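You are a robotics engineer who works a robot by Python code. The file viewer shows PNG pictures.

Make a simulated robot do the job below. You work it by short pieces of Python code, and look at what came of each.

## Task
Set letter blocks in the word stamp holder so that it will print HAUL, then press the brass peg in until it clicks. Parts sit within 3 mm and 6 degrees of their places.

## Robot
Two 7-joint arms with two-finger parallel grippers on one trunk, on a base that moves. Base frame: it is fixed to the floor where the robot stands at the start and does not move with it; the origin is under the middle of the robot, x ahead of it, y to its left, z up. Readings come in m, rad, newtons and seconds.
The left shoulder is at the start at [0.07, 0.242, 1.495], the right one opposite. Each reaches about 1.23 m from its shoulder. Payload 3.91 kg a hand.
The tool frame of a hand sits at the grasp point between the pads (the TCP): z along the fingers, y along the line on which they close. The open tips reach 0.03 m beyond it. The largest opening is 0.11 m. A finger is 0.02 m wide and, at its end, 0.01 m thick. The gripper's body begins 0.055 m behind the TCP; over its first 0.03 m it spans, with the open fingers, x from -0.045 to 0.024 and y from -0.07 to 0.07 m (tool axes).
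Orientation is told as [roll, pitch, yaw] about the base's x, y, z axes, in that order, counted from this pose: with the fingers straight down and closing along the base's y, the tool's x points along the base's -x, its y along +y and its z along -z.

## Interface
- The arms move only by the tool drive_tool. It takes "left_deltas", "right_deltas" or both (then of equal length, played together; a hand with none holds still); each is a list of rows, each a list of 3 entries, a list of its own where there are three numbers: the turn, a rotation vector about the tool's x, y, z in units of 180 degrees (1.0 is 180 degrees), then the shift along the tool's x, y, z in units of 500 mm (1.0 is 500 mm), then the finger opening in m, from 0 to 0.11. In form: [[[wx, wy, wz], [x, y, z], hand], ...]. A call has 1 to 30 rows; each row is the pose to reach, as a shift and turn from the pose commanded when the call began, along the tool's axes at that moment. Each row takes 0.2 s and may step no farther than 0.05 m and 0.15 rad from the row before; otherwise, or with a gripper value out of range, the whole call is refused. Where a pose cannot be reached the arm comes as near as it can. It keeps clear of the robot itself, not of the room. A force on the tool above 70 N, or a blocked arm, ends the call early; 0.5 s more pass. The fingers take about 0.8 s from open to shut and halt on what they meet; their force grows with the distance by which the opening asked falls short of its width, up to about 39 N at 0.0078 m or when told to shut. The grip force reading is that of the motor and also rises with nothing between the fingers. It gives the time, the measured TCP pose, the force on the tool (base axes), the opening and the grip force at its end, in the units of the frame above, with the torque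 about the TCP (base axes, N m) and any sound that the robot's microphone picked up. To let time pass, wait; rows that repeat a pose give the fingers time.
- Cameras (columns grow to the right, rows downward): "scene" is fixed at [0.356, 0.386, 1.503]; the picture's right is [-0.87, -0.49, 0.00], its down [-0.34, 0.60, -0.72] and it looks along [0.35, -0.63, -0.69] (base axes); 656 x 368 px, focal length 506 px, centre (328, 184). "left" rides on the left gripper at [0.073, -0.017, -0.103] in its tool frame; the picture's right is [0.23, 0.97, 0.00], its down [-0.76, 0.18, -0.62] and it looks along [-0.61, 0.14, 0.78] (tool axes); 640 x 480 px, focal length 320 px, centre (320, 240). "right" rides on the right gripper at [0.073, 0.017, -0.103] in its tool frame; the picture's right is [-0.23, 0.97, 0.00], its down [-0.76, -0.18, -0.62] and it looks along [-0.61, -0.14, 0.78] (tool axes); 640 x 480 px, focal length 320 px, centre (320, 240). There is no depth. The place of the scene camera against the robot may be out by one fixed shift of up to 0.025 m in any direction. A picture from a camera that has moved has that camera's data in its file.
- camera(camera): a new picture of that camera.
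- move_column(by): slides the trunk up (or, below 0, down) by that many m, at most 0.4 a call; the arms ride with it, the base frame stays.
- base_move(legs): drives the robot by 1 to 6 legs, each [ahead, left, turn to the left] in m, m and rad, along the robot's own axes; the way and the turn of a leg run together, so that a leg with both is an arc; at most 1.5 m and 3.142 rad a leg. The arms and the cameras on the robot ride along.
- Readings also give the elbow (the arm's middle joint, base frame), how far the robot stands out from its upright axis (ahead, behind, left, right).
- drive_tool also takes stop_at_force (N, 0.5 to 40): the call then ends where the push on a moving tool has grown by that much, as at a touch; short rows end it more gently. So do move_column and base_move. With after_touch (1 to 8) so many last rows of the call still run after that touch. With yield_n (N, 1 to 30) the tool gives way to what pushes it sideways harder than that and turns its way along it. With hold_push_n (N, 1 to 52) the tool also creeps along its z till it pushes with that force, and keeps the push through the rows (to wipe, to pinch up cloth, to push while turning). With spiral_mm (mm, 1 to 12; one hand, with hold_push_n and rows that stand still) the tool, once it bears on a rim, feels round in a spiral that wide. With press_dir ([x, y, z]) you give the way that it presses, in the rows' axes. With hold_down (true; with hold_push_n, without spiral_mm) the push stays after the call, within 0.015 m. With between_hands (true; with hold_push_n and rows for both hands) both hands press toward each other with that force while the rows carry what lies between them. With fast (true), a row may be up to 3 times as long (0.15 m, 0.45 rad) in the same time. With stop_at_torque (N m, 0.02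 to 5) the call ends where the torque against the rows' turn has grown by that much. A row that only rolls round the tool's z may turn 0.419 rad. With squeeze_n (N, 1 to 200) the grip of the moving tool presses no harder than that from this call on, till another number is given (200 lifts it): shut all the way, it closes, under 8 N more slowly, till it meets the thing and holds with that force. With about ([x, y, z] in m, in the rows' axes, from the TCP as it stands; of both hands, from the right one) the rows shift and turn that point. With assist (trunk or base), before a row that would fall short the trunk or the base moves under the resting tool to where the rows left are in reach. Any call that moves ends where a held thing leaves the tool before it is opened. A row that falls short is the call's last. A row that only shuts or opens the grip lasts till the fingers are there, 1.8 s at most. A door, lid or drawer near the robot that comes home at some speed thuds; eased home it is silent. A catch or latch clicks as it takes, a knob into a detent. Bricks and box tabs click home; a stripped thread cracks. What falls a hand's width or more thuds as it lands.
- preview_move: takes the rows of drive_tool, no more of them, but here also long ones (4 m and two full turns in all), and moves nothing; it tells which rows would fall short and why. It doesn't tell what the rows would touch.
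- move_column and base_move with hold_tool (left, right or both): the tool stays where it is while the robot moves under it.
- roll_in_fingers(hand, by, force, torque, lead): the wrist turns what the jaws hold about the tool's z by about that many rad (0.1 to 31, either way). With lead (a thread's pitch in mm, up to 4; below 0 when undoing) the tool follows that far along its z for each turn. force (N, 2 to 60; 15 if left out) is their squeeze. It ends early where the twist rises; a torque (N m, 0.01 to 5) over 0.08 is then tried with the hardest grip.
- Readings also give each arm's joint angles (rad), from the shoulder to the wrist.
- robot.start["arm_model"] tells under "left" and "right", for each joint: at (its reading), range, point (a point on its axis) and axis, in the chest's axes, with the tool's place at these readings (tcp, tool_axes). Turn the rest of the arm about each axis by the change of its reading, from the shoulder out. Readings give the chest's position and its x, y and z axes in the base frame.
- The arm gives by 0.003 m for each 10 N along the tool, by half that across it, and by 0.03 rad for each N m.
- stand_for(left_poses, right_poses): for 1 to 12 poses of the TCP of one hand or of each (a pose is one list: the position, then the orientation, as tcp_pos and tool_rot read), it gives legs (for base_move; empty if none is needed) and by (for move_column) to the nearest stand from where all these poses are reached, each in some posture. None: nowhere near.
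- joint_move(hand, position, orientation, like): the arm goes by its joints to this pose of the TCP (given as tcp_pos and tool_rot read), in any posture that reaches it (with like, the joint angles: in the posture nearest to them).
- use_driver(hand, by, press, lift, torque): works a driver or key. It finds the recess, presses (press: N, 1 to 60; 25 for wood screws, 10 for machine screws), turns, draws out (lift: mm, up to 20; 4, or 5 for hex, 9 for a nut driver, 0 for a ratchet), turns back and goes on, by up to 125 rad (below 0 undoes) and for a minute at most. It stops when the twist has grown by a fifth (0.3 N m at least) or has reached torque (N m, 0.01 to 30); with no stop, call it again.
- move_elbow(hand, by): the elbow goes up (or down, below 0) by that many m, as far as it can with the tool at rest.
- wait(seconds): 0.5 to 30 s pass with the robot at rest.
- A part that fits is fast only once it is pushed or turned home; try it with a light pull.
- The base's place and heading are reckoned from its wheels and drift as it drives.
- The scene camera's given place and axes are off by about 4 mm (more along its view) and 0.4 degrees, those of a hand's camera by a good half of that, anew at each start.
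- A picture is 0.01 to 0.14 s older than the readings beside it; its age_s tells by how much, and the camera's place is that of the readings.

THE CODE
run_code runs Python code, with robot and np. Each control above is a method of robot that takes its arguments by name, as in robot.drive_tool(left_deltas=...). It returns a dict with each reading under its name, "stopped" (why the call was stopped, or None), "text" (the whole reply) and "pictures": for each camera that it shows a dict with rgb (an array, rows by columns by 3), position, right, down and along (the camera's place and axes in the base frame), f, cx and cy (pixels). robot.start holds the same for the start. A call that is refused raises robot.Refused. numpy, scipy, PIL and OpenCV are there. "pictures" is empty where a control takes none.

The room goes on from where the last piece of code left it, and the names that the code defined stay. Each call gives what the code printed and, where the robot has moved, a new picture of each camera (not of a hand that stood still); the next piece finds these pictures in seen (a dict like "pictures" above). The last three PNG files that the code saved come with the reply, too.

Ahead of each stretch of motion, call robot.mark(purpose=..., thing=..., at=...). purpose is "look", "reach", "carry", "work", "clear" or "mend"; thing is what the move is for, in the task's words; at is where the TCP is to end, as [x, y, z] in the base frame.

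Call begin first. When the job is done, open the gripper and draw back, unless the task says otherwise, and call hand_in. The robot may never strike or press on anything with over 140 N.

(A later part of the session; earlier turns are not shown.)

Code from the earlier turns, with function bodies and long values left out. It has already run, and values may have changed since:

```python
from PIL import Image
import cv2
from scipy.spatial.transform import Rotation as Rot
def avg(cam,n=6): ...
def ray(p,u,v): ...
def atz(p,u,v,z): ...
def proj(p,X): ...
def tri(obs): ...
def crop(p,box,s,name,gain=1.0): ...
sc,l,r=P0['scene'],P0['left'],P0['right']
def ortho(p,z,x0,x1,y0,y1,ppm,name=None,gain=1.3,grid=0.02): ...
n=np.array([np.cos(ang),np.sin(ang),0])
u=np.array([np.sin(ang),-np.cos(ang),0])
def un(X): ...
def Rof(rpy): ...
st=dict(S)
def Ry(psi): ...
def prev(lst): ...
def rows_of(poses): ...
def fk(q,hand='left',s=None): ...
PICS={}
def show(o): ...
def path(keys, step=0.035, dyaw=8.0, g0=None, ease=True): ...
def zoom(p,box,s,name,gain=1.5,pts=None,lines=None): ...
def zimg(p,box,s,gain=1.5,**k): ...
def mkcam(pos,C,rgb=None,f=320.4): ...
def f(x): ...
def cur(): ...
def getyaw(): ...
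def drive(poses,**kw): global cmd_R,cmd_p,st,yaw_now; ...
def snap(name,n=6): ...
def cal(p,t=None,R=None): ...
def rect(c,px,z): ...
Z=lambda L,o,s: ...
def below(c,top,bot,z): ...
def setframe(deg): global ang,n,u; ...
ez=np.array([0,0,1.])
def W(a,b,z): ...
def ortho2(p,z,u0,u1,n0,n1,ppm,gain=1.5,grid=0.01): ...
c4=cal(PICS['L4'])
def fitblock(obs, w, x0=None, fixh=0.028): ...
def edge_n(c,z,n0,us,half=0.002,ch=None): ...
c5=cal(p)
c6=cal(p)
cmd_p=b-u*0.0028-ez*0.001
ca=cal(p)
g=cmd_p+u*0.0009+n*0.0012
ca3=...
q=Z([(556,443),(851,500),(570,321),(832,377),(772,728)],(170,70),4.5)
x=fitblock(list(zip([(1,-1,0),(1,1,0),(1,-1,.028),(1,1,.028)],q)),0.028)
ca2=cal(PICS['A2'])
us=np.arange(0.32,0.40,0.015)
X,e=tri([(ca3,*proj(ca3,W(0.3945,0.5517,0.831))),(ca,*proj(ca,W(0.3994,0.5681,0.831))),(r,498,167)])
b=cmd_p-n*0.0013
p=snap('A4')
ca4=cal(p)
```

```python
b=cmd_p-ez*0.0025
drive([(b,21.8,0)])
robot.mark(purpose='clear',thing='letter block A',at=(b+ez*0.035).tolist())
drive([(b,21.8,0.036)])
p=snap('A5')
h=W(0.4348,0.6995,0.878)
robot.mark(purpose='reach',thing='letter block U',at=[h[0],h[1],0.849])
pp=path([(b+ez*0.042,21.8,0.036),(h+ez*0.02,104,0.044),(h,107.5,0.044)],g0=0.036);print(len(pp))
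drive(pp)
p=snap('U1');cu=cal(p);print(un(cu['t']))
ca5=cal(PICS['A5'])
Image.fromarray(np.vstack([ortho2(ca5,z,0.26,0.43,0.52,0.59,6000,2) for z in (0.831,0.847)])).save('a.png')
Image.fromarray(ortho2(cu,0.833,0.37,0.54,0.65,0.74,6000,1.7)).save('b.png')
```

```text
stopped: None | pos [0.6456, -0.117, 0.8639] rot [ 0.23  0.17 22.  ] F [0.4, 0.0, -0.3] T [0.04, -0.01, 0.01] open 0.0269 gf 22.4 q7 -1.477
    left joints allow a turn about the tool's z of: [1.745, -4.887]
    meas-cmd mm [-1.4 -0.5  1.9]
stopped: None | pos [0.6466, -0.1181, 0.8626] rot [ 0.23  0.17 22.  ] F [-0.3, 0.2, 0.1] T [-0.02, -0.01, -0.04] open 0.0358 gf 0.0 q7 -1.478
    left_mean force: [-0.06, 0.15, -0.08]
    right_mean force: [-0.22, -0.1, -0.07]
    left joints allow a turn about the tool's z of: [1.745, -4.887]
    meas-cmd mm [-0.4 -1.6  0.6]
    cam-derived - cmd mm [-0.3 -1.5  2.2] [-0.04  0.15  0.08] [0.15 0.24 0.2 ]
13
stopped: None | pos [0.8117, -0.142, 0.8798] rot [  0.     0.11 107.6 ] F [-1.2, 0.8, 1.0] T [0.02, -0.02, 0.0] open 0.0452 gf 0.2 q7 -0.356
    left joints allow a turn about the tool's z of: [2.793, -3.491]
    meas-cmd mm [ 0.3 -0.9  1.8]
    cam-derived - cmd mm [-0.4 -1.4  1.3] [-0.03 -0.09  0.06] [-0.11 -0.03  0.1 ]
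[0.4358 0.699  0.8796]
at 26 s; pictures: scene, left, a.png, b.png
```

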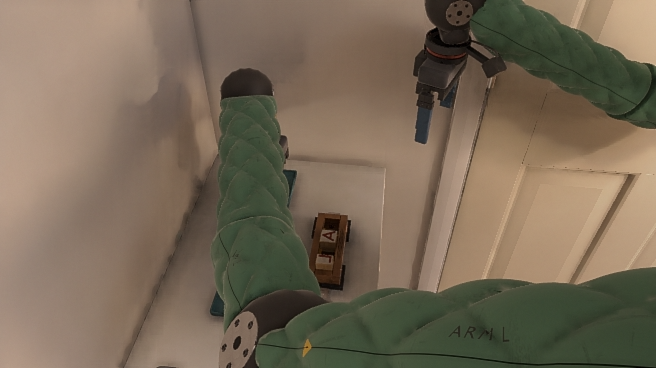

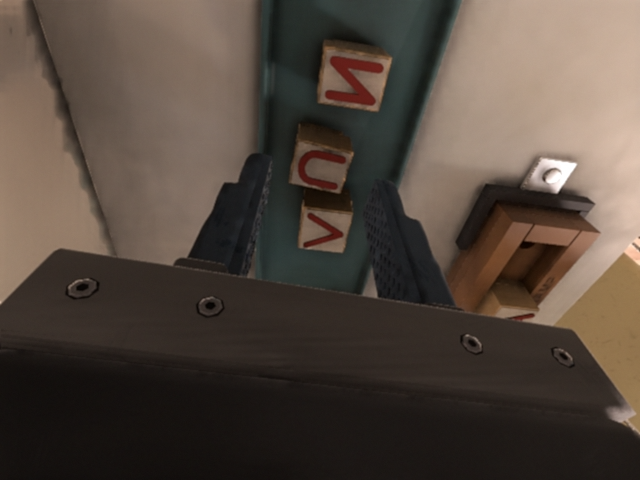

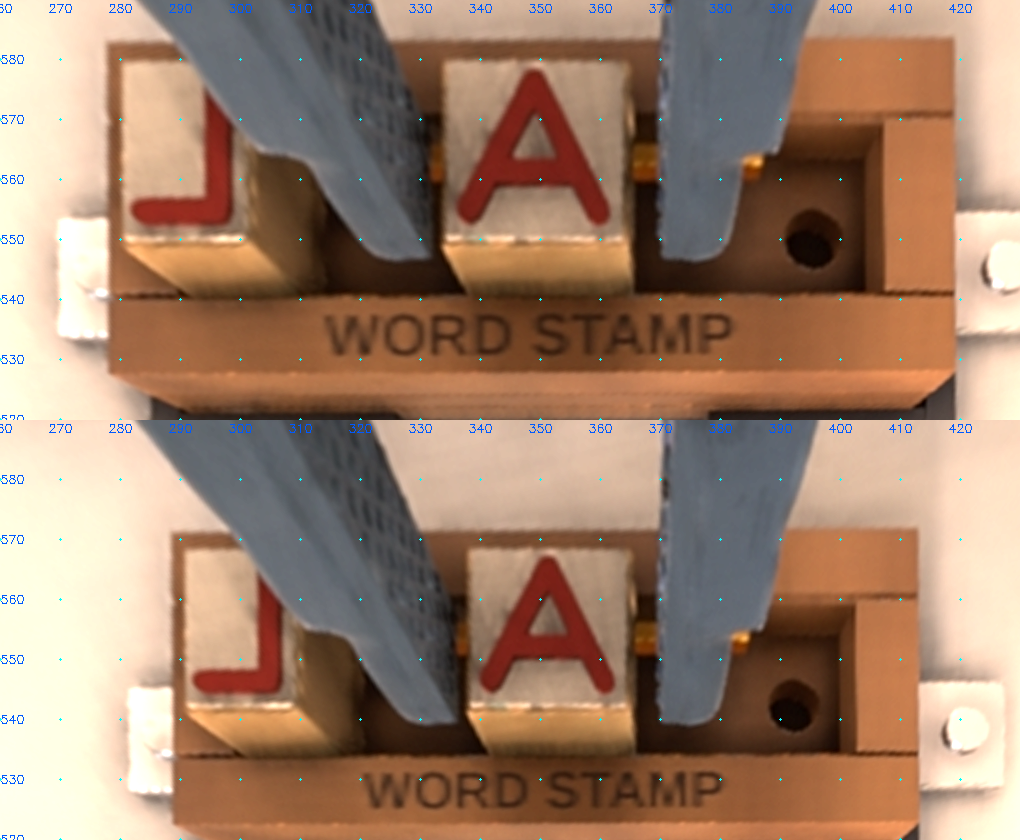

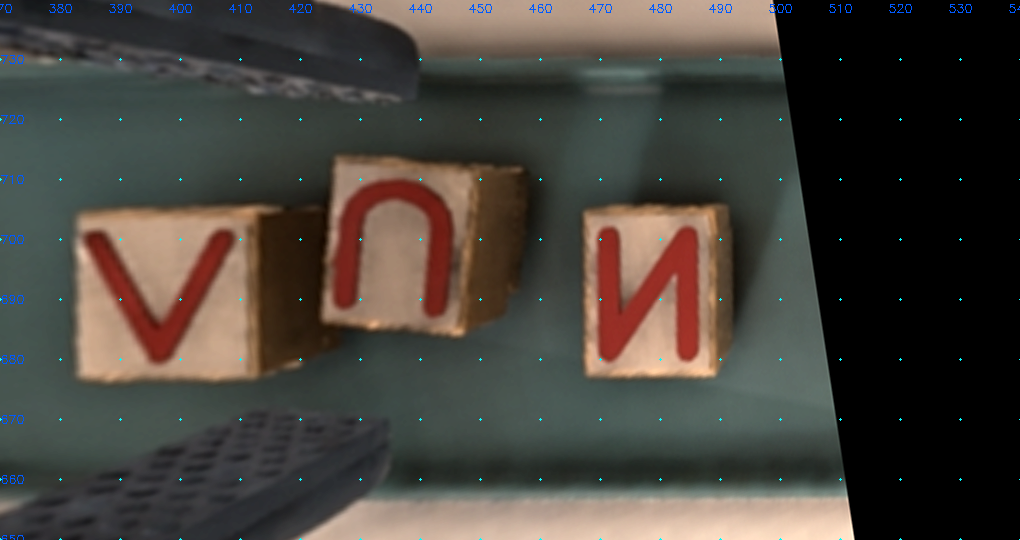

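```python
g=cmd_p+u*0.0005;g[2]=0.8485
drive([(g+ez*0.016,107.2,0.044),(g+ez*0.004,107.2,0.044),(g,107.2,0.044),(g,107.2,0.044),(g,107.2,0)])
p=snap('U2')
if 0.024<st['left_opening']<0.031 and not st['stopped']:
    h=W(0.3225,0.5570,0.901)
    pp=path([(g+ez*0.056,107.2,0),(h+ez*0.012,288,0),(h,292.2,0)],dyaw=8.3);print(len(pp))
    t=robot.preview_move(left_deltas=rows_of([(p_,Ry(a),g_) for p_,a,g_ in pp]))['text'];print(t)
    if t.startswith('every'):
        robot.mark(purpose='carry',thing='letter block U',at=[h[0],h[1],0.863])
        drive(pp)
        p=snap('U3');zoom(p,(200,40,440,250),5,'a.png',1.7)
        cu3=cal(p);print(un(cu3['t']))
        Image.fromarray(np.vstack([ortho2(cu3,z,0.25,0.42,0.52,0.59,6000) for z in (0.831,0.8465)])).save('b.png')
```

```text
stopped: None | pos [0.8113, -0.1424, 0.8509] rot [ -0.11  -0.11 106.97] F [0.7, 0.3, 0.3] T [-0.03, 0.02, -0.04] open 0.0271 gf 22.5 q7 -0.38
    left_mean force: [-0.01, 0.07, -0.04]
    right_mean force: [0.12, -0.18, -0.16]
    left joints allow a turn about the tool's z of: [2.793, -3.491]
    meas-cmd mm [-0.3 -0.8  2.4]
    cam-derived - cmd mm [ 0.4 -1.1  1.9] [ 0.14 -0.22 -0.13] [ 0.14 -0.08 -0.23]
25
every row is in reach
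stopped: None | pos [0.6387, -0.0924, 0.9028] rot [  0.34   0.34 -67.55] F [-0.2, -0.1, 0.4] T [-0.01, 0.04, -0.01] open 0.0271 gf 22.1 q7 2.967
    left joints allow a turn about the tool's z of: [6.283, -0.175]
    meas-cmd mm [ 1.4 -2.   1.8]
    cam-derived - cmd mm [ 0.7 -1.3  2.2] [ 0.47 -0.06  0.16] [ 0.45 -0.19  0.25]
[0.3245 0.5574 0.903 ]
at 33 s; pictures: scene, left, a.png, b.png
```

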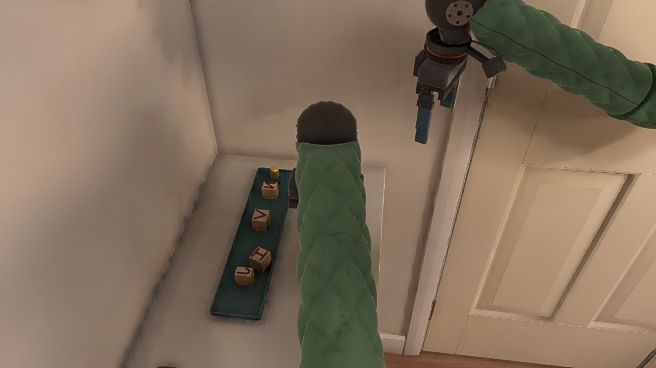

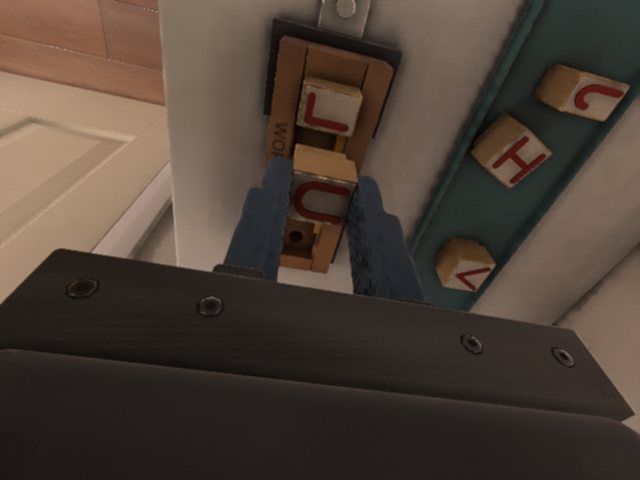

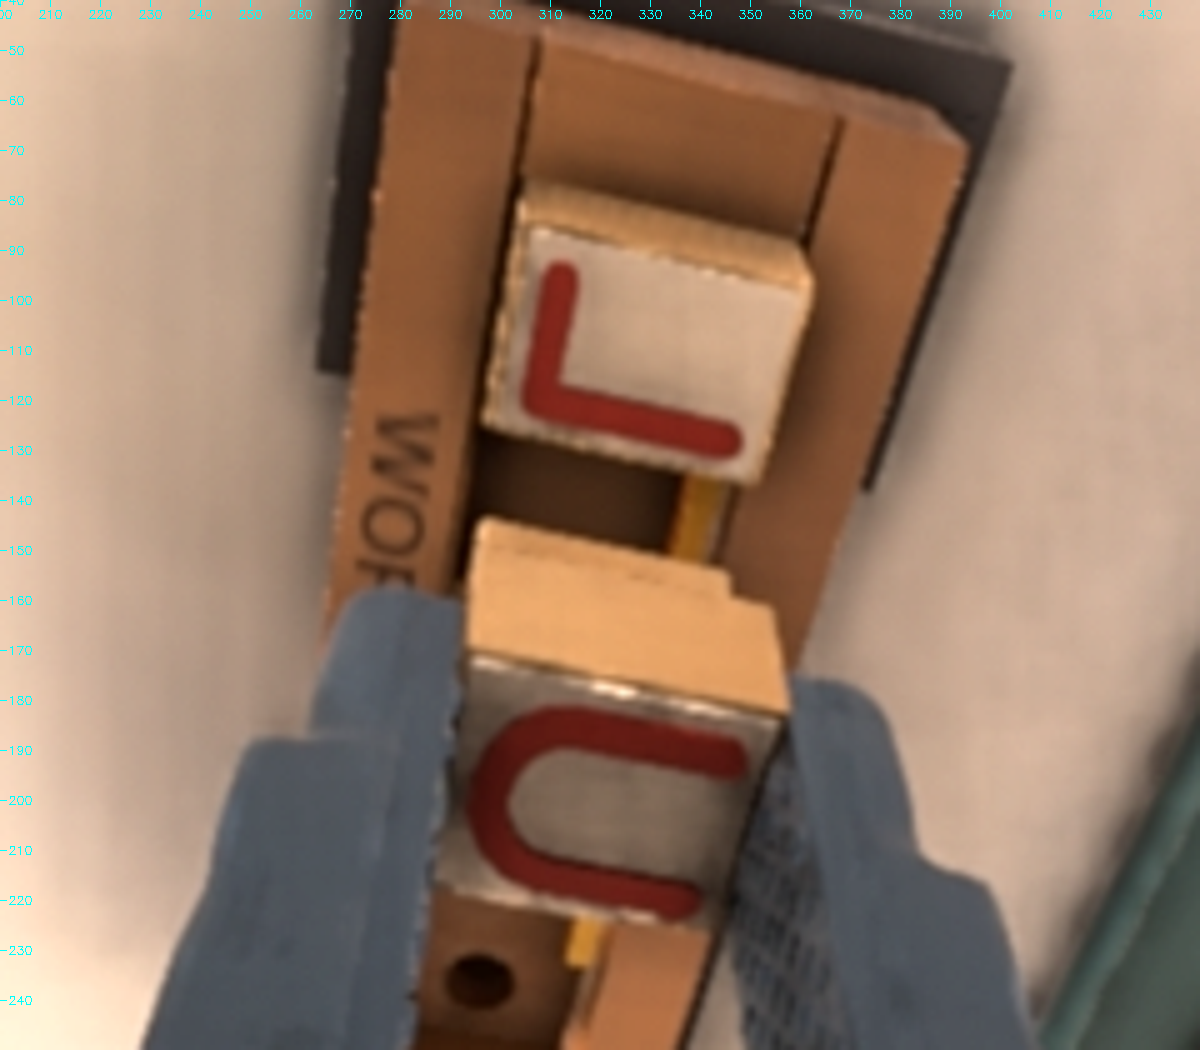

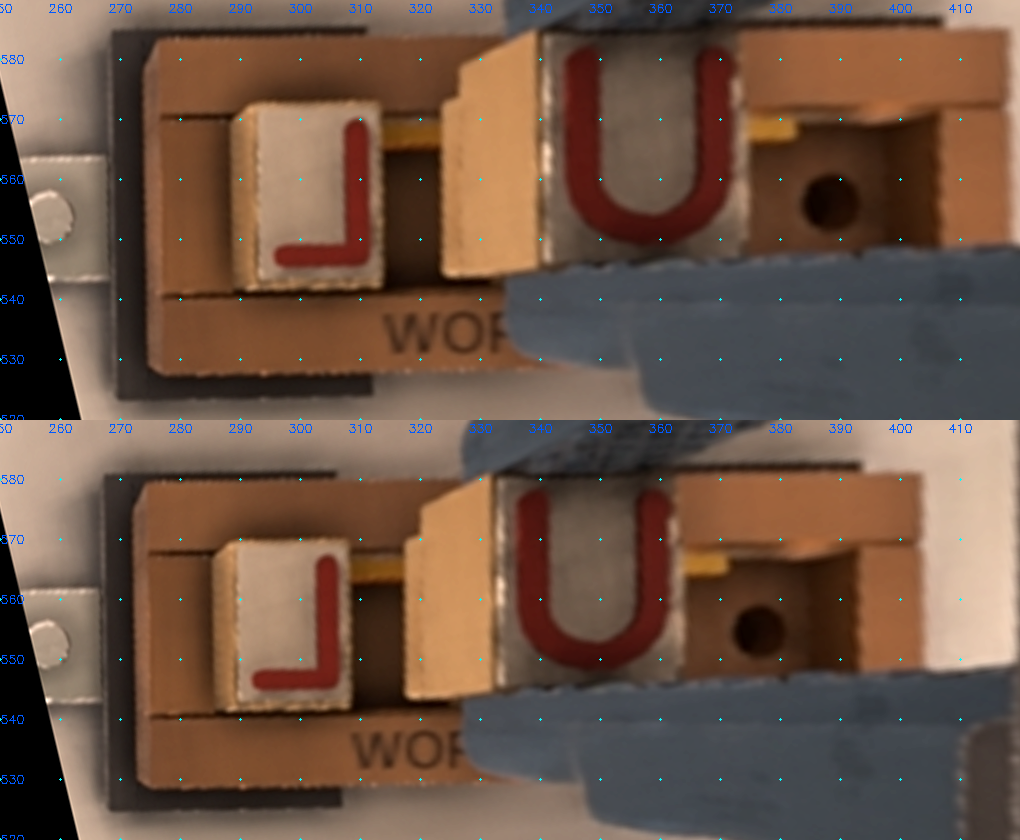

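```python
q=Z([(467,652),(790,712),(479,516)],(200,40),5)
x=fitblock(list(zip([(1,-1,0),(1,1,0),(1,-1,.028)],q)),0.024)
print(un(cu3['t']+cu3['R']@(x[:3]+Rot.from_rotvec(x[3:]).apply([0,0,0.028]))))
for zt in (0.017,0.018,0.019): print([un(atz(cu3,*a,cu3['t'][2]-zt-d)) for a,d in zip(q,[0,0,.028,.028,0])])
print(st['left_elbow'],st['left_joint angles'])
```

```text
block top centre in tool mm [-1.92  0.35 20.2 ] rot [ 0.92  0.21 -0.48] [-0.6 -0.9  0.   0.6  0.7  0.4  1.6  0.4 -0.8]
[0.326  0.5575 0.8548]
[array([0.3132, 0.5437, 0.886 ]), array([0.3124, 0.5708, 0.886 ]), array([0.313 , 0.5431, 0.858 ])]
[array([0.3137, 0.5437, 0.885 ]), array([0.3128, 0.5711, 0.885 ]), array([0.3134, 0.5432, 0.857 ])]
[array([0.3142, 0.5438, 0.884 ]), array([0.3133, 0.5713, 0.884 ]), array([0.3138, 0.5432, 0.856 ])]
[0.3491, 0.3194, 1.0368] [0.511, 0.199, -0.99, 1.641, -2.615, 1.756, 2.967]
at 33 s; pictures: none, as the robot has not moved
```

```python
b=cmd_p-n*0.0012-u*0.0029
o=drive([(b-ez*0.0065,291.5,0)])
p=snap('U4');cu4=cal(p);print(un(cu4['t']))
for zt in (0.0185,): print([un(atz(cu4,*a,cu4['t'][2]-zt-d)) for a,d in zip(q,[0,0,.028,.028,0])])
Image.fromarray(np.vstack([ortho2(cu4,z,0.25,0.42,0.52,0.59,6000) for z in (0.831,0.8465)])).save('b.png')
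```

```text
stopped: None | pos [0.6352, -0.0895, 0.896] rot [  0.29   0.11 -68.35] F [-0.8, 0.4, -0.6] T [-0.06, -0.02, -0.01] open 0.0271 gf 22.6 q7 2.955
    left joints allow a turn about the tool's z of: [6.283, -0.175]
    meas-cmd mm [ 0.1 -1.4  1.5]
    cam-derived - cmd mm [-0.4 -1.4  1.9] [ 0.12 -0.1   0.09] [ 0.21 -0.22  0.15]
[0.3208 0.5552 0.8962]
[array([0.3102, 0.5416, 0.8777]), array([0.3097, 0.5691, 0.8777]), array([0.31  , 0.541 , 0.8497])]
at 34 s; pictures: scene, left, b.png
```

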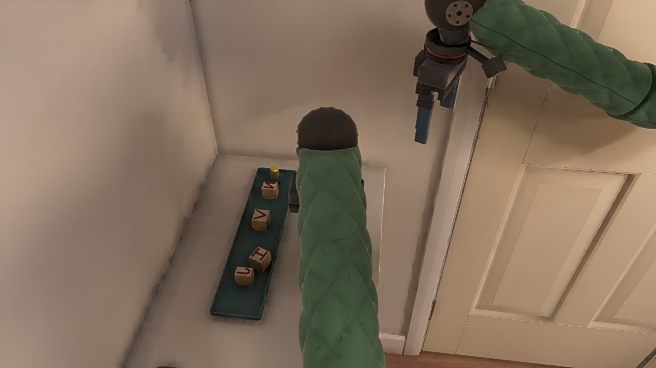

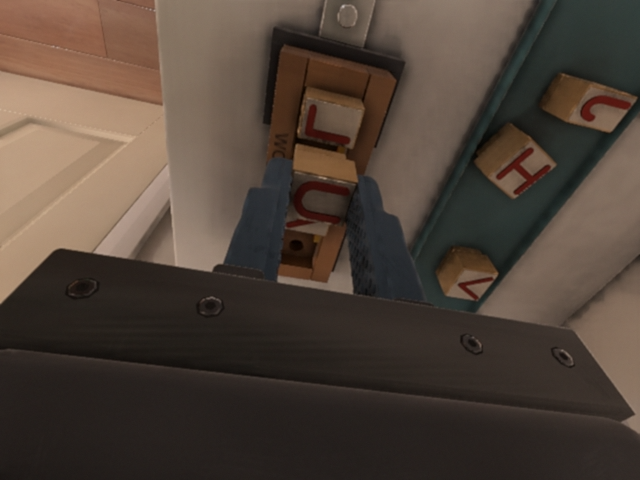

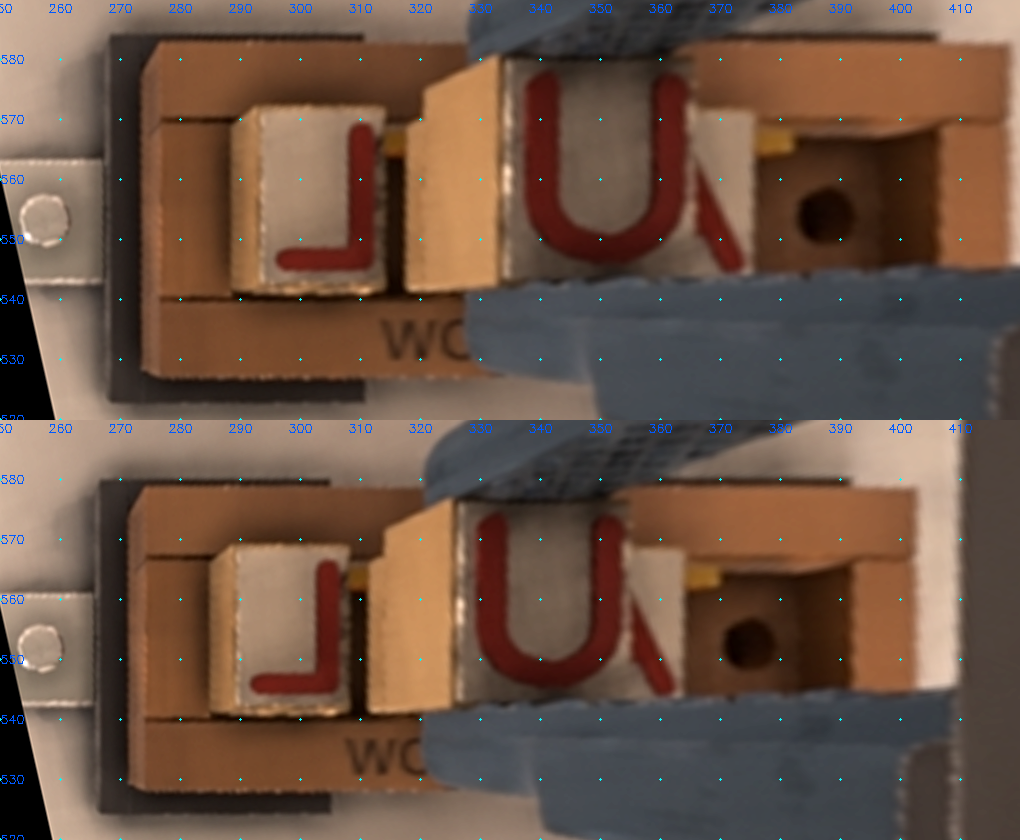

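```python
b=cmd_p.copy()
o=drive([(b-ez*d,291.5,0) for d in (0.006,0.012,0.018,0.024,0.029,0.0312)],stop_at_force=4)
p=snap('U5');cu5=cal(p);print(un(cu5['t']))
Image.fromarray(np.vstack([ortho2(cu5,z,0.25,0.42,0.52,0.59,6000) for z in (0.831,0.8465)])).save('b.png')
Image.fromarray(np.vstack([ortho2(q_,0.8325,0.24,0.35,0.645,0.71,8000) for q_ in (cu4,c4)])).save('a.png')
```

```text
stopped: stopped in row 6 (left hand): the force on the tool changed by as much as was asked; the commanded pose now lies on the row's line, as far along as the tool got | pos [0.6342, -0.0885, 0.8737] rot [  0.29   0.23 -68.35] F [-0.4, 0.0, -0.5] T [0.0, -0.01, 0.0] open 0.0271 gf 22.6 q7 2.944
    left joints allow a turn about the tool's z of: [6.283, -0.175]
    stopped in row 6 (left hand): the force on the tool changed by as much as was asked; the commanded pose now lies on the row's line, as far along as the tool got
    meas-cmd mm [-0.9 -0.4 10.4]
    cam-derived - cmd mm [-0.2 -1.3 12. ] [ 0.26 -0.09  0.06] [ 0.32 -0.18  0.15]
[0.3202 0.555  0.8745]
at 35 s; pictures: scene, left, b.png, a.png
```

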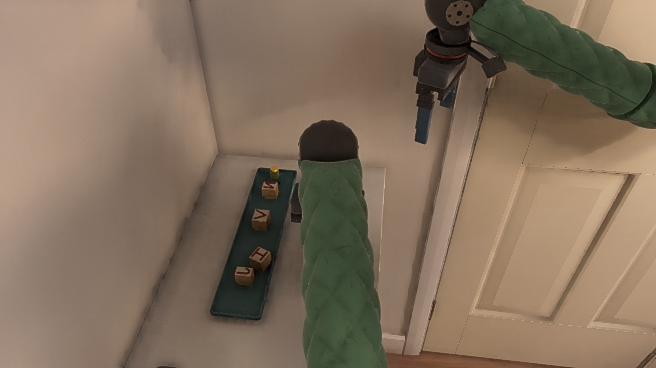

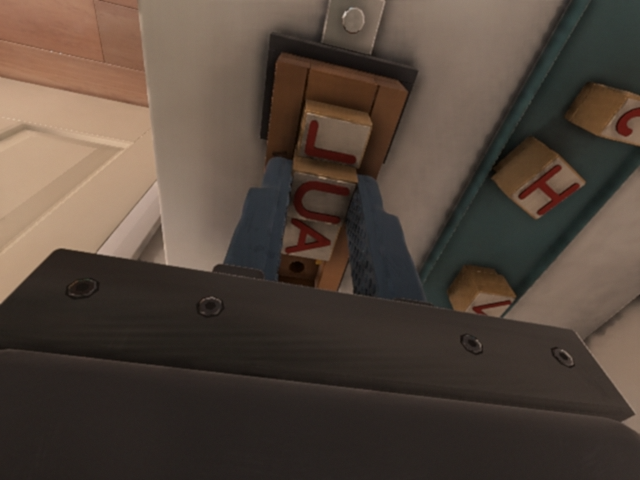

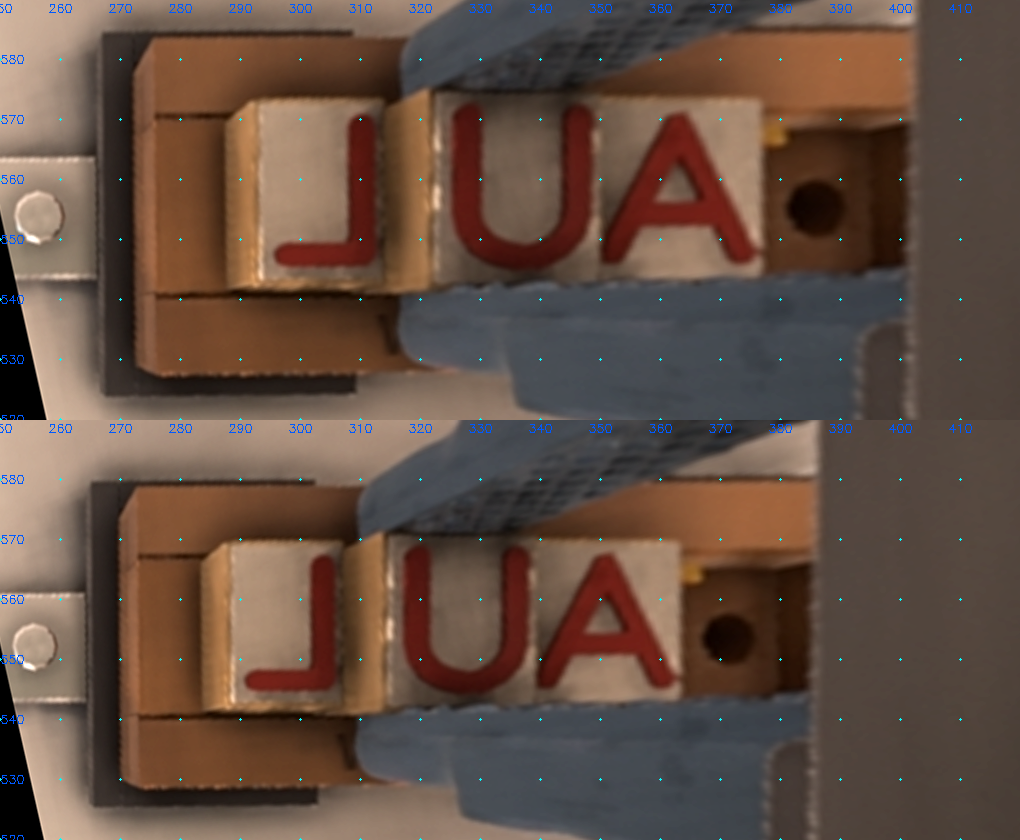

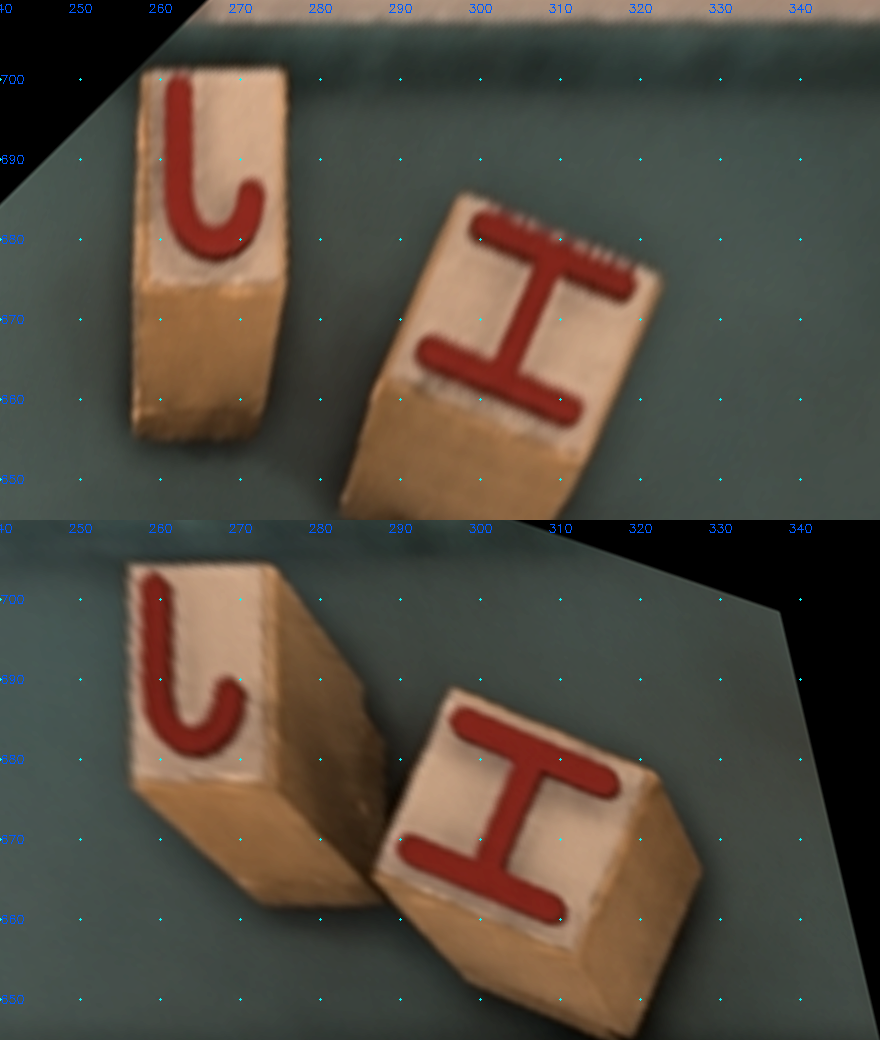

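```python
Image.fromarray(np.hstack([zimg(PICS[k],(270,130,380,240),6,1.8,pts=q) for k in ('U4','U5')])).save('a.png')
print([un(atz(cu5,*a,cu5['t'][2]-0.0185-d)) for a,d in zip(q,[0,0,.028,.028,0])])
for cX in (cu3,cu4,cu5):
    a=edge_n(cX,0.831,0.5832,[0.285,0.295,0.305]);b_=edge_n(cX,0.831,0.5273,[0.285,0.295,0.305]);print(a,b_,(a+b_)/2,a-b_,un(cX['t']))
for cX in (c4,c5,c6):
    a=edge_n(cX,0.831,0.585,[0.312,0.32]);b_=edge_n(cX,0.831,0.529,[0.312,0.32]);print(a,b_,(a+b_)/2,a-b_,un(cX['t']))
```

```text
[array([0.3095, 0.5415, 0.856 ]), array([0.309 , 0.5689, 0.856 ]), array([0.3092, 0.5409, 0.828 ])]
[583.8  583.9  584.15] [527.45 527.55 527.65] [555.625 555.725 555.9  ] [56.35 56.35 56.5 ] [0.3245 0.5574 0.903 ]
[584.3  584.35 584.35] [526.9  526.8  526.85] [555.6   555.575 555.6  ] [57.4  57.55 57.5 ] [0.3208 0.5552 0.8962]
[584.8  584.85 584.9 ] [527.4  527.5  527.55] [556.1   556.175 556.225] [57.4  57.35 57.35] [0.3202 0.555  0.8745]
[586.05 586.1 ] [528.5  528.65] [557.275 557.375] [57.55 57.45] [0.3011 0.5566 0.8923]
[585.5 585.5] [529.1 529.3] [557.3 557.4] [56.4 56.2] [0.3017 0.5566 0.869 ]
[584.55 584.65] [528.7  528.65] [556.625 556.65 ] [55.85 56.  ] [0.2982 0.5564 0.8663]
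at 35 s; pictures: a.png
```

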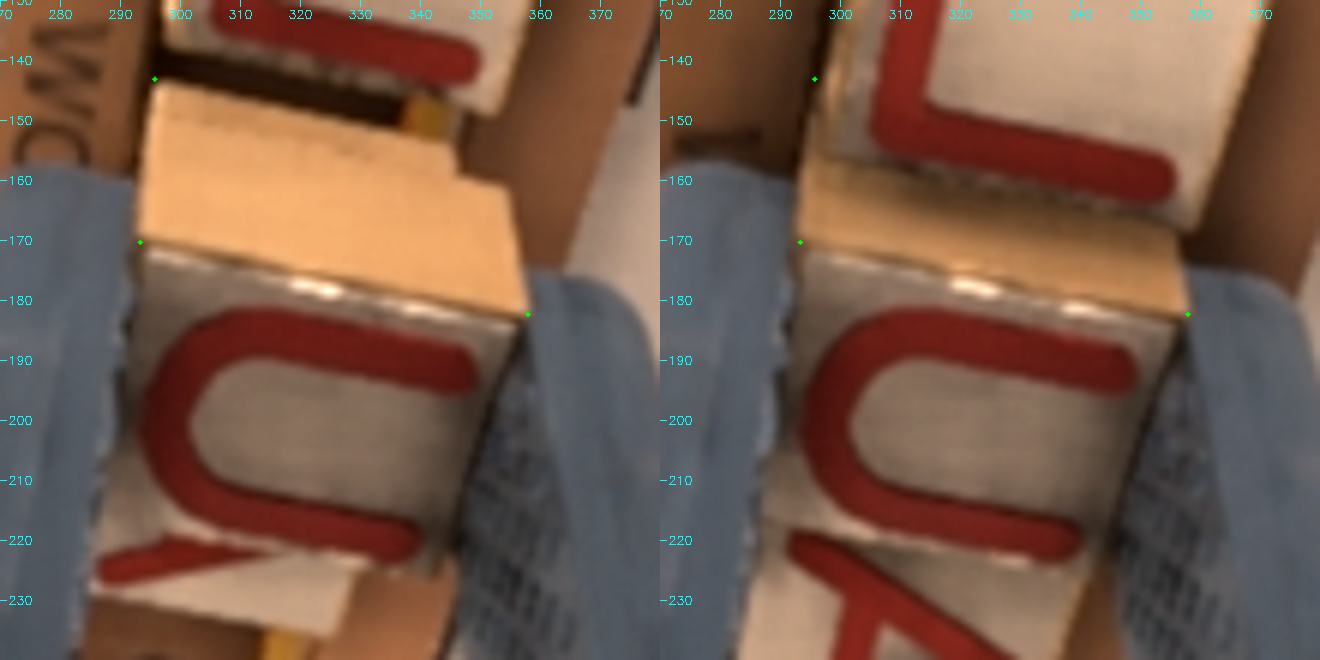

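```python
cmd_p[2]=0.8725
b=cmd_p+n*0.0008
o=drive([(b-ez*d,291.5,0) for d in (0.0,0.002,0.005,0.008,0.0095,0.0105)],stop_at_force=5)
p=snap('U6');cu6=cal(p);print(un(cu6['t']))
Image.fromarray(np.vstack([ortho2(cu6,z,0.25,0.42,0.52,0.59,6000) for z in (0.831,0.8465)])).save('b.png')
```

```text
stopped: None | pos [0.6358, -0.0887, 0.8635] rot [  0.11   0.29 -68.41] F [-1.1, -0.2, 3.0] T [-0.08, 0.09, -0.04] open 0.0271 gf 22.2 q7 2.937
    left joints allow a turn about the tool's z of: [6.283, -0.175]
    meas-cmd mm [ 0.  -0.9  1.5]
    cam-derived - cmd mm [-1.4 -1.   1.7] [ 0.22 -0.07  0.01] [ 0.31 -0.    0.09]
[0.3202 0.5556 0.8636]
at 37 s; pictures: scene, left, b.png
```

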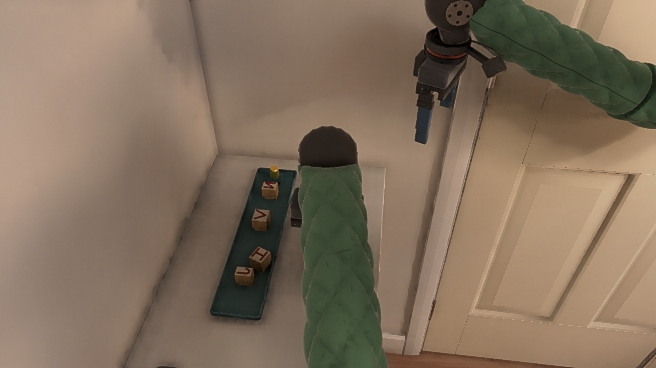

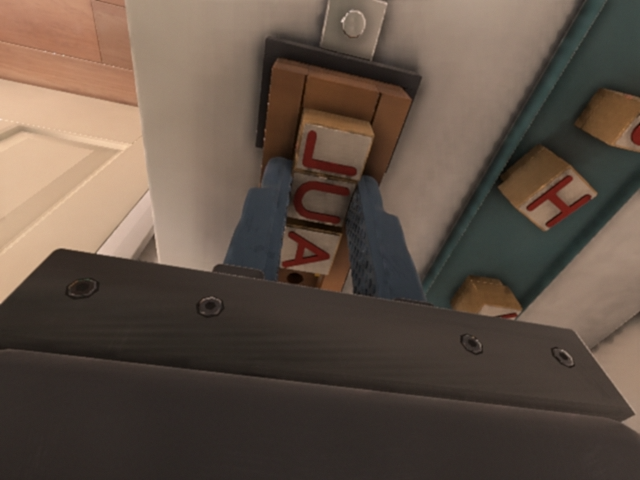

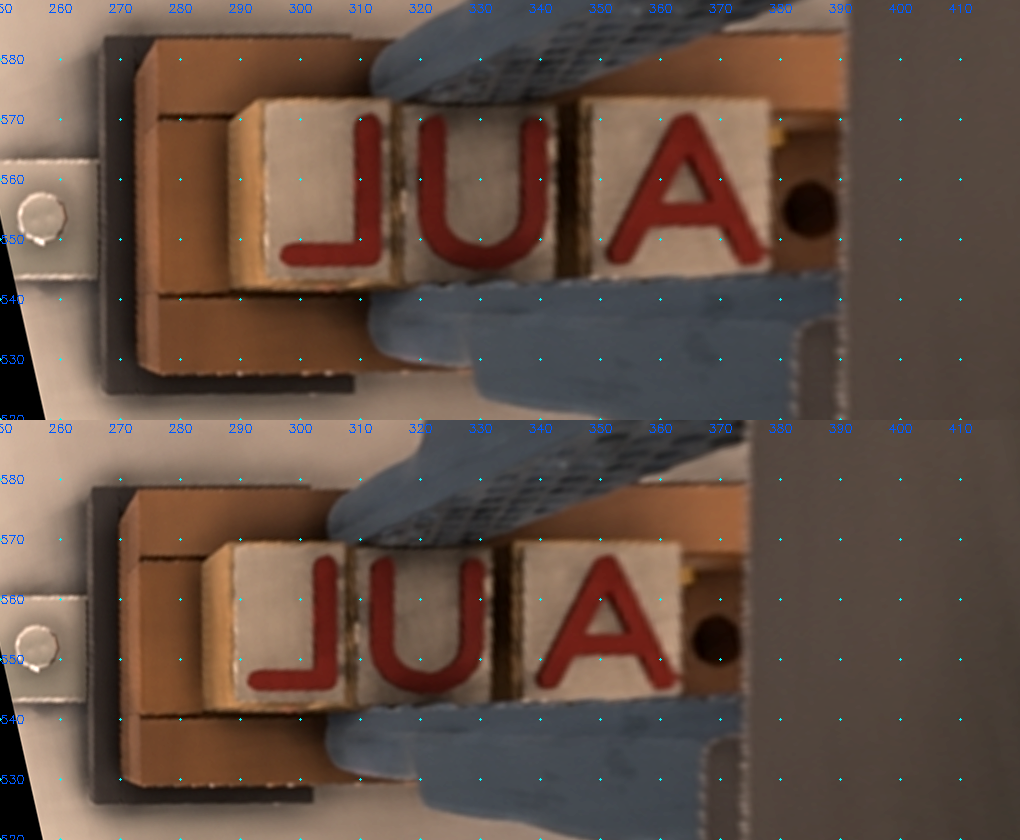

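```python
b=cmd_p+ez*0.0004
robot.mark(purpose='clear',thing='letter block U',at=(b+ez*0.035).tolist())
drive([(b,291.5,0.037)])
p=snap('U7')
h=W(0.3042,0.6715,0.868)
robot.mark(purpose='reach',thing='letter block H',at=[h[0],h[1],0.849])
pp=path([(b+ez*0.04,291.5,0.037),(h+ez*0.022,183,0.032),(h,179,0.032)],g0=0.037);print(len(pp))
pp=[(a,b_,0.037 if i<4 else 0.032) for i,(a,b_,_) in enumerate(pp)]
drive(pp)
p=snap('H1');ch=cal(p);print(un(ch['t']))
def foot(c,im,u0,n1,ppm,op):
    for s in(-1,1):
        P_=[c['t']+c['R']@np.array([x_,s*(op/2+y_),0.03]) for x_,y_ in((-.01,0),(.01,0),(.01,.012),(-.01,.012))]
        cv2.polylines(im,[np.array([[(X@u-u0)*ppm,(n1-X@n)*ppm] for X in P_]).round().astype(np.int32)],True,(0,255,0),1)
    return im
Image.fromarray(foot(ch,ortho2(ch,0.832,0.245,0.355,0.635,0.715,9000,1.9),0.245,0.715,9000,st['left_opening'])).save('a.png')
```

```text
stopped: None | pos [0.6343, -0.0901, 0.8641] rot [  0.11   0.29 -68.41] F [-0.4, 0.6, -0.2] T [-0.03, 0.03, 0.02] open 0.0371 gf 0.2 q7 2.937
    left joints allow a turn about the tool's z of: [6.283, -0.175]
    meas-cmd mm [-1.5 -2.3  1.7]
    cam-derived - cmd mm [-0.  -1.9  1.8] [ 0.28  0.05 -0.12] [ 0.31 -0.    0.09]
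16
stopped: None | pos [0.7358, -0.03, 0.8695] rot [-2.9000e-01  1.1000e-01  1.7899e+02] F [0.3, 0.9, 0.4] T [-0.02, -0.02, 0.0] open 0.0318 gf 0.1 q7 1.059
    left joints allow a turn about the tool's z of: [4.189, -2.269]
    meas-cmd mm [-0.8  0.5  1.5]
    cam-derived - cmd mm [-0.4  0.2  1.8] [ 0.39 -0.06 -0.08] [ 0.28 -0.12 -0.01]
[0.3037 0.6711 0.8697]
at 41 s; pictures: scene, left, a.png
```

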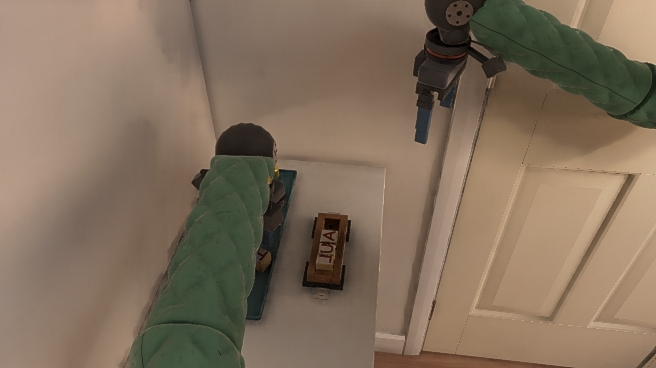

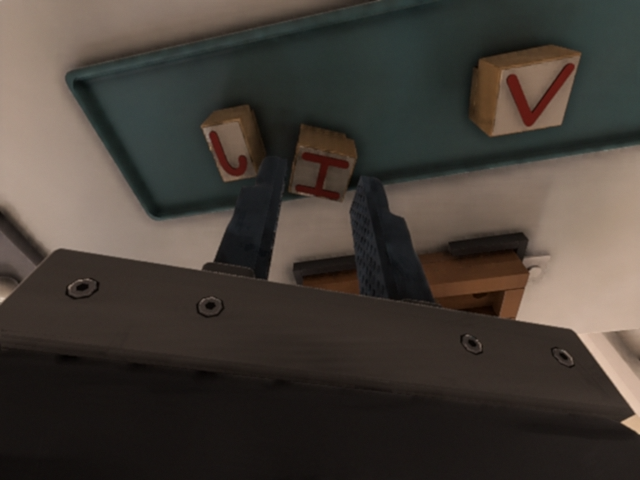

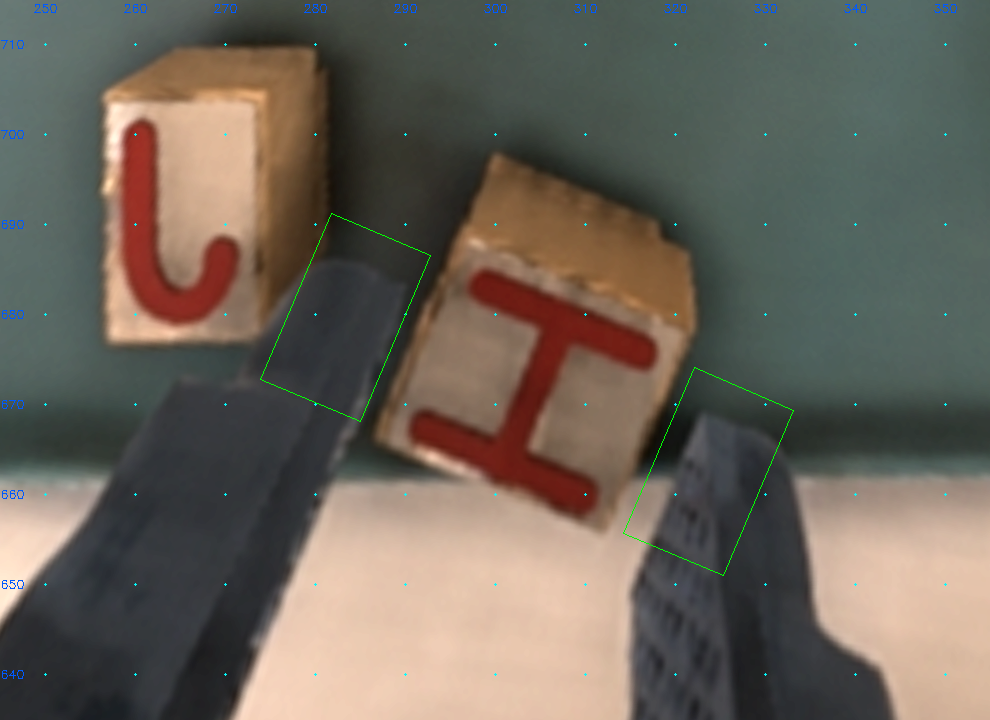

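```python
g=cmd_p+u*0.0006+n*0.0005;g[2]=0.8485
drive([(g+ez*0.013,178.8,0.032),(g+ez*0.008,178.8,0.032),(g+ez*0.003,178.8,0.032),(g,178.8,0.032)],stop_at_force=4)
if not st['stopped']:
    drive([(g,178.8,0)])
    p=snap('H2')
    if 0.024<st['left_opening']<0.031 and not st['stopped']:
        h=W(0.3795,0.5566,0.895)
        pp=path([(g+ez*0.060,178.8,0),(h+ez*0.016,287,0),(h,291.6,0)],dyaw=8.3);print(len(pp))
        robot.mark(purpose='carry',thing='letter block H',at=W(0.371,0.5566,0.863).tolist())
        drive(pp)
        p=snap('H3');zoom(p,(200,40,440,250),5,'a.png',1.7)
        ch3=cal(p);print(un(ch3['t']))
        Image.fromarray(np.vstack([ortho2(ch3,z,0.27,0.44,0.52,0.59,6000) for z in (0.830,0.8455)])).save('b.png')
```

```text
stopped: None | pos [0.7356, -0.0317, 0.8503] rot [-2.9000e-01  1.1000e-01  1.7905e+02] F [0.0, -0.1, -0.2] T [0.0, 0.01, 0.0] open 0.0318 gf 0.1 q7 1.049
    left joints allow a turn about the tool's z of: [4.189, -2.269]
    meas-cmd mm [-1.6 -0.8  1.8]
stopped: None | pos [0.736, -0.0321, 0.8506] rot [-2.9000e-01  1.1000e-01  1.7859e+02] F [-0.9, 0.3, 0.7] T [0.02, 0.06, 0.03] open 0.0272 gf 22.8 q7 1.038
    left_mean force: [0.2, 0.11, 0.78]
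    right_mean force: [0.06, 0.38, 0.3]
    left joints allow a turn about the tool's z of: [4.189, -2.269]
    meas-cmd mm [-1.2 -1.2  2.1]
    cam-derived - cmd mm [ 1.5 -1.3  3.1] [ 0.23 -0.08 -0.18] [ 0.28 -0.12 -0.21]
16
stopped: None | pos [0.6578, -0.1434, 0.8952] rot [ 6.000e-02  1.100e-01 -6.858e+01] F [-0.1, 0.7, 0.0] T [0.0, -0.01, 0.0] open 0.0272 gf 22.6 q7 2.962
    left joints allow a turn about the tool's z of: [6.283, -0.175]
    meas-cmd mm [-0.4 -0.   0.2]
    cam-derived - cmd mm [-0.7  0.9  1.3] [ 0.18  0.09 -0.21] [ 0.13 -0.01 -0.18]
[0.3789 0.5562 0.8958]
at 47 s; pictures: scene, left, a.png, b.png
```

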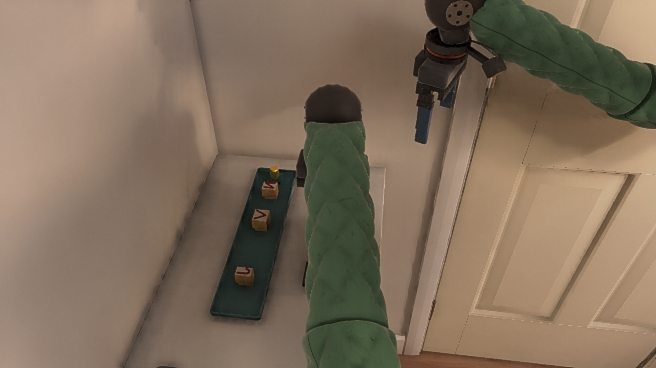

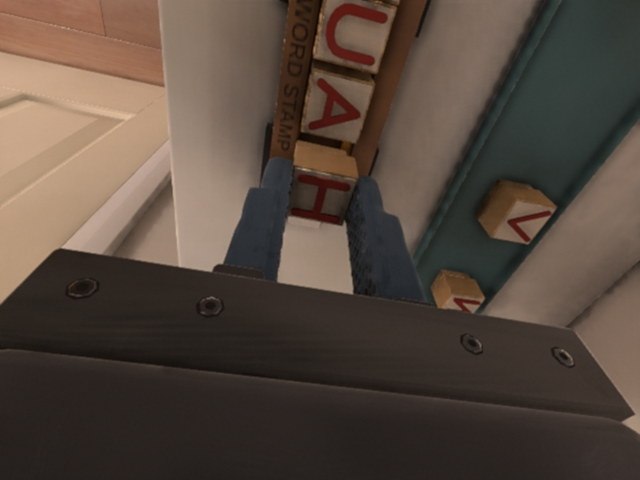

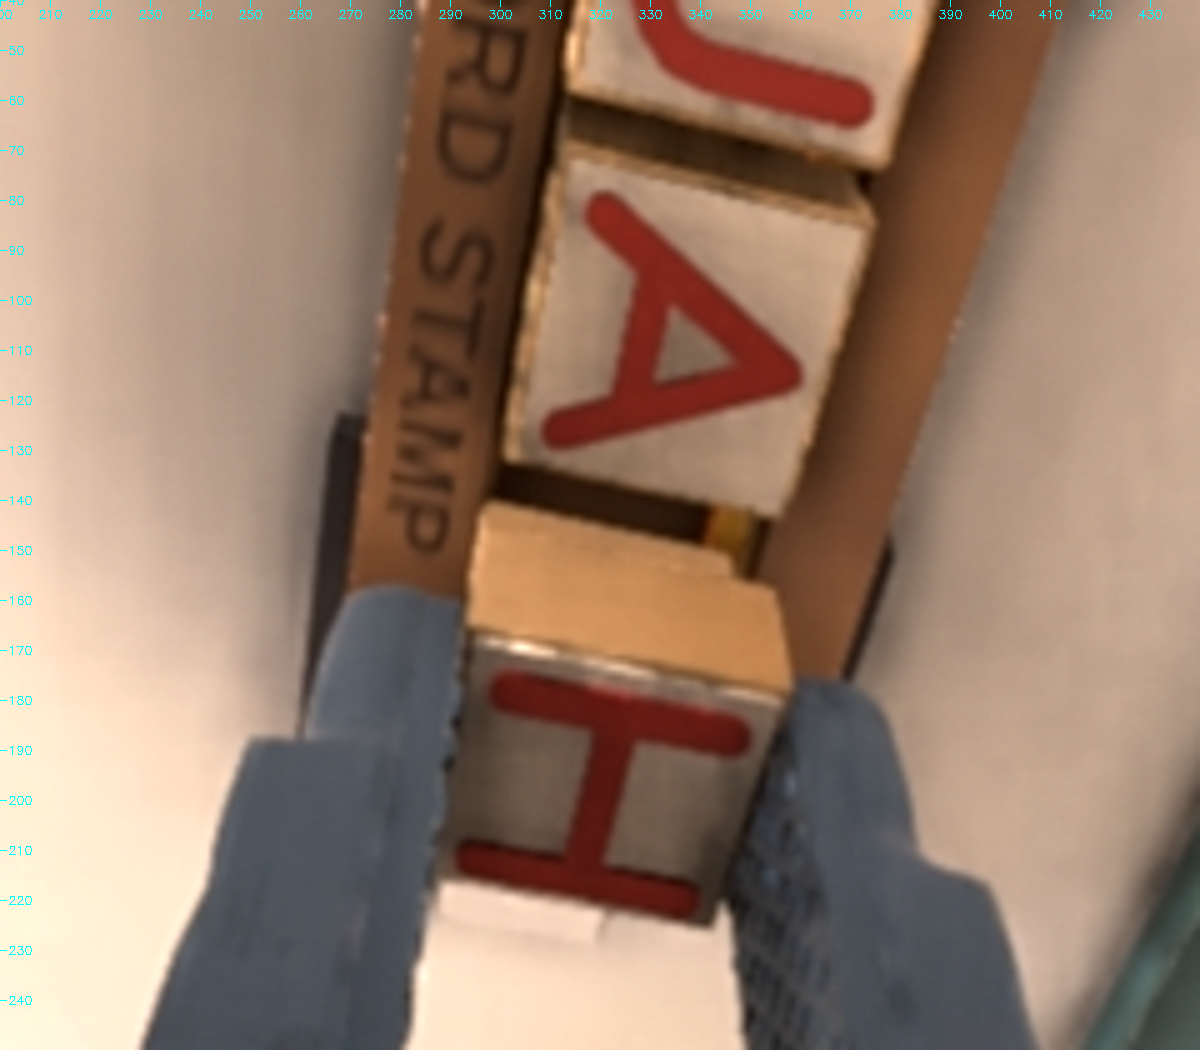

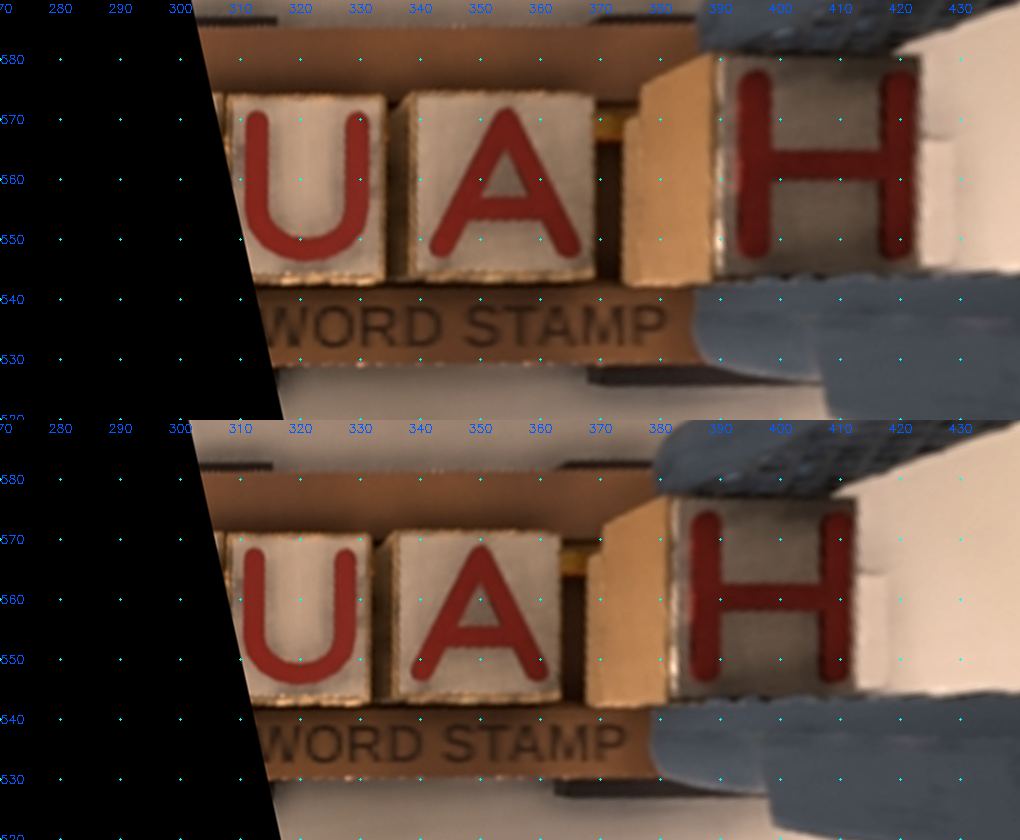

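```python
b=cmd_p+n*0.0012
o=drive([(b-ez*d,291.6,0) for d in (0.006,0.012,0.018,0.022,0.027,0.0313)],stop_at_force=5)
p=snap('H4');ch4=cal(p);print(un(ch4['t']))
Image.fromarray(np.vstack([ortho2(ch4,z,0.27,0.44,0.52,0.59,6000) for z in (0.830,0.8455)])).save('b.png')
```

```text
stopped: stopped in row 6 (left hand): the force on the tool changed by as much as was asked; the commanded pose now lies on the row's line, as far along as the tool got | pos [0.6602, -0.1431, 0.8692] rot [  0.23   0.23 -68.7 ] F [-0.5, 1.0, -0.2] T [0.02, 0.0, 0.02] open 0.0272 gf 23.1 q7 2.946
    left joints allow a turn about the tool's z of: [6.283, -0.175]
    stopped in row 6 (left hand): the force on the tool changed by as much as was asked; the commanded pose now lies on the row's line, as far along as the tool got
    meas-cmd mm [ 0.9 -0.2  5.5]
    cam-derived - cmd mm [ 0.3 -0.4  7.5] [ 0.13  0.08 -0.27] [ 0.3  -0.13 -0.3 ]
[0.38   0.5582 0.8702]
at 49 s; pictures: scene, left, b.png
```

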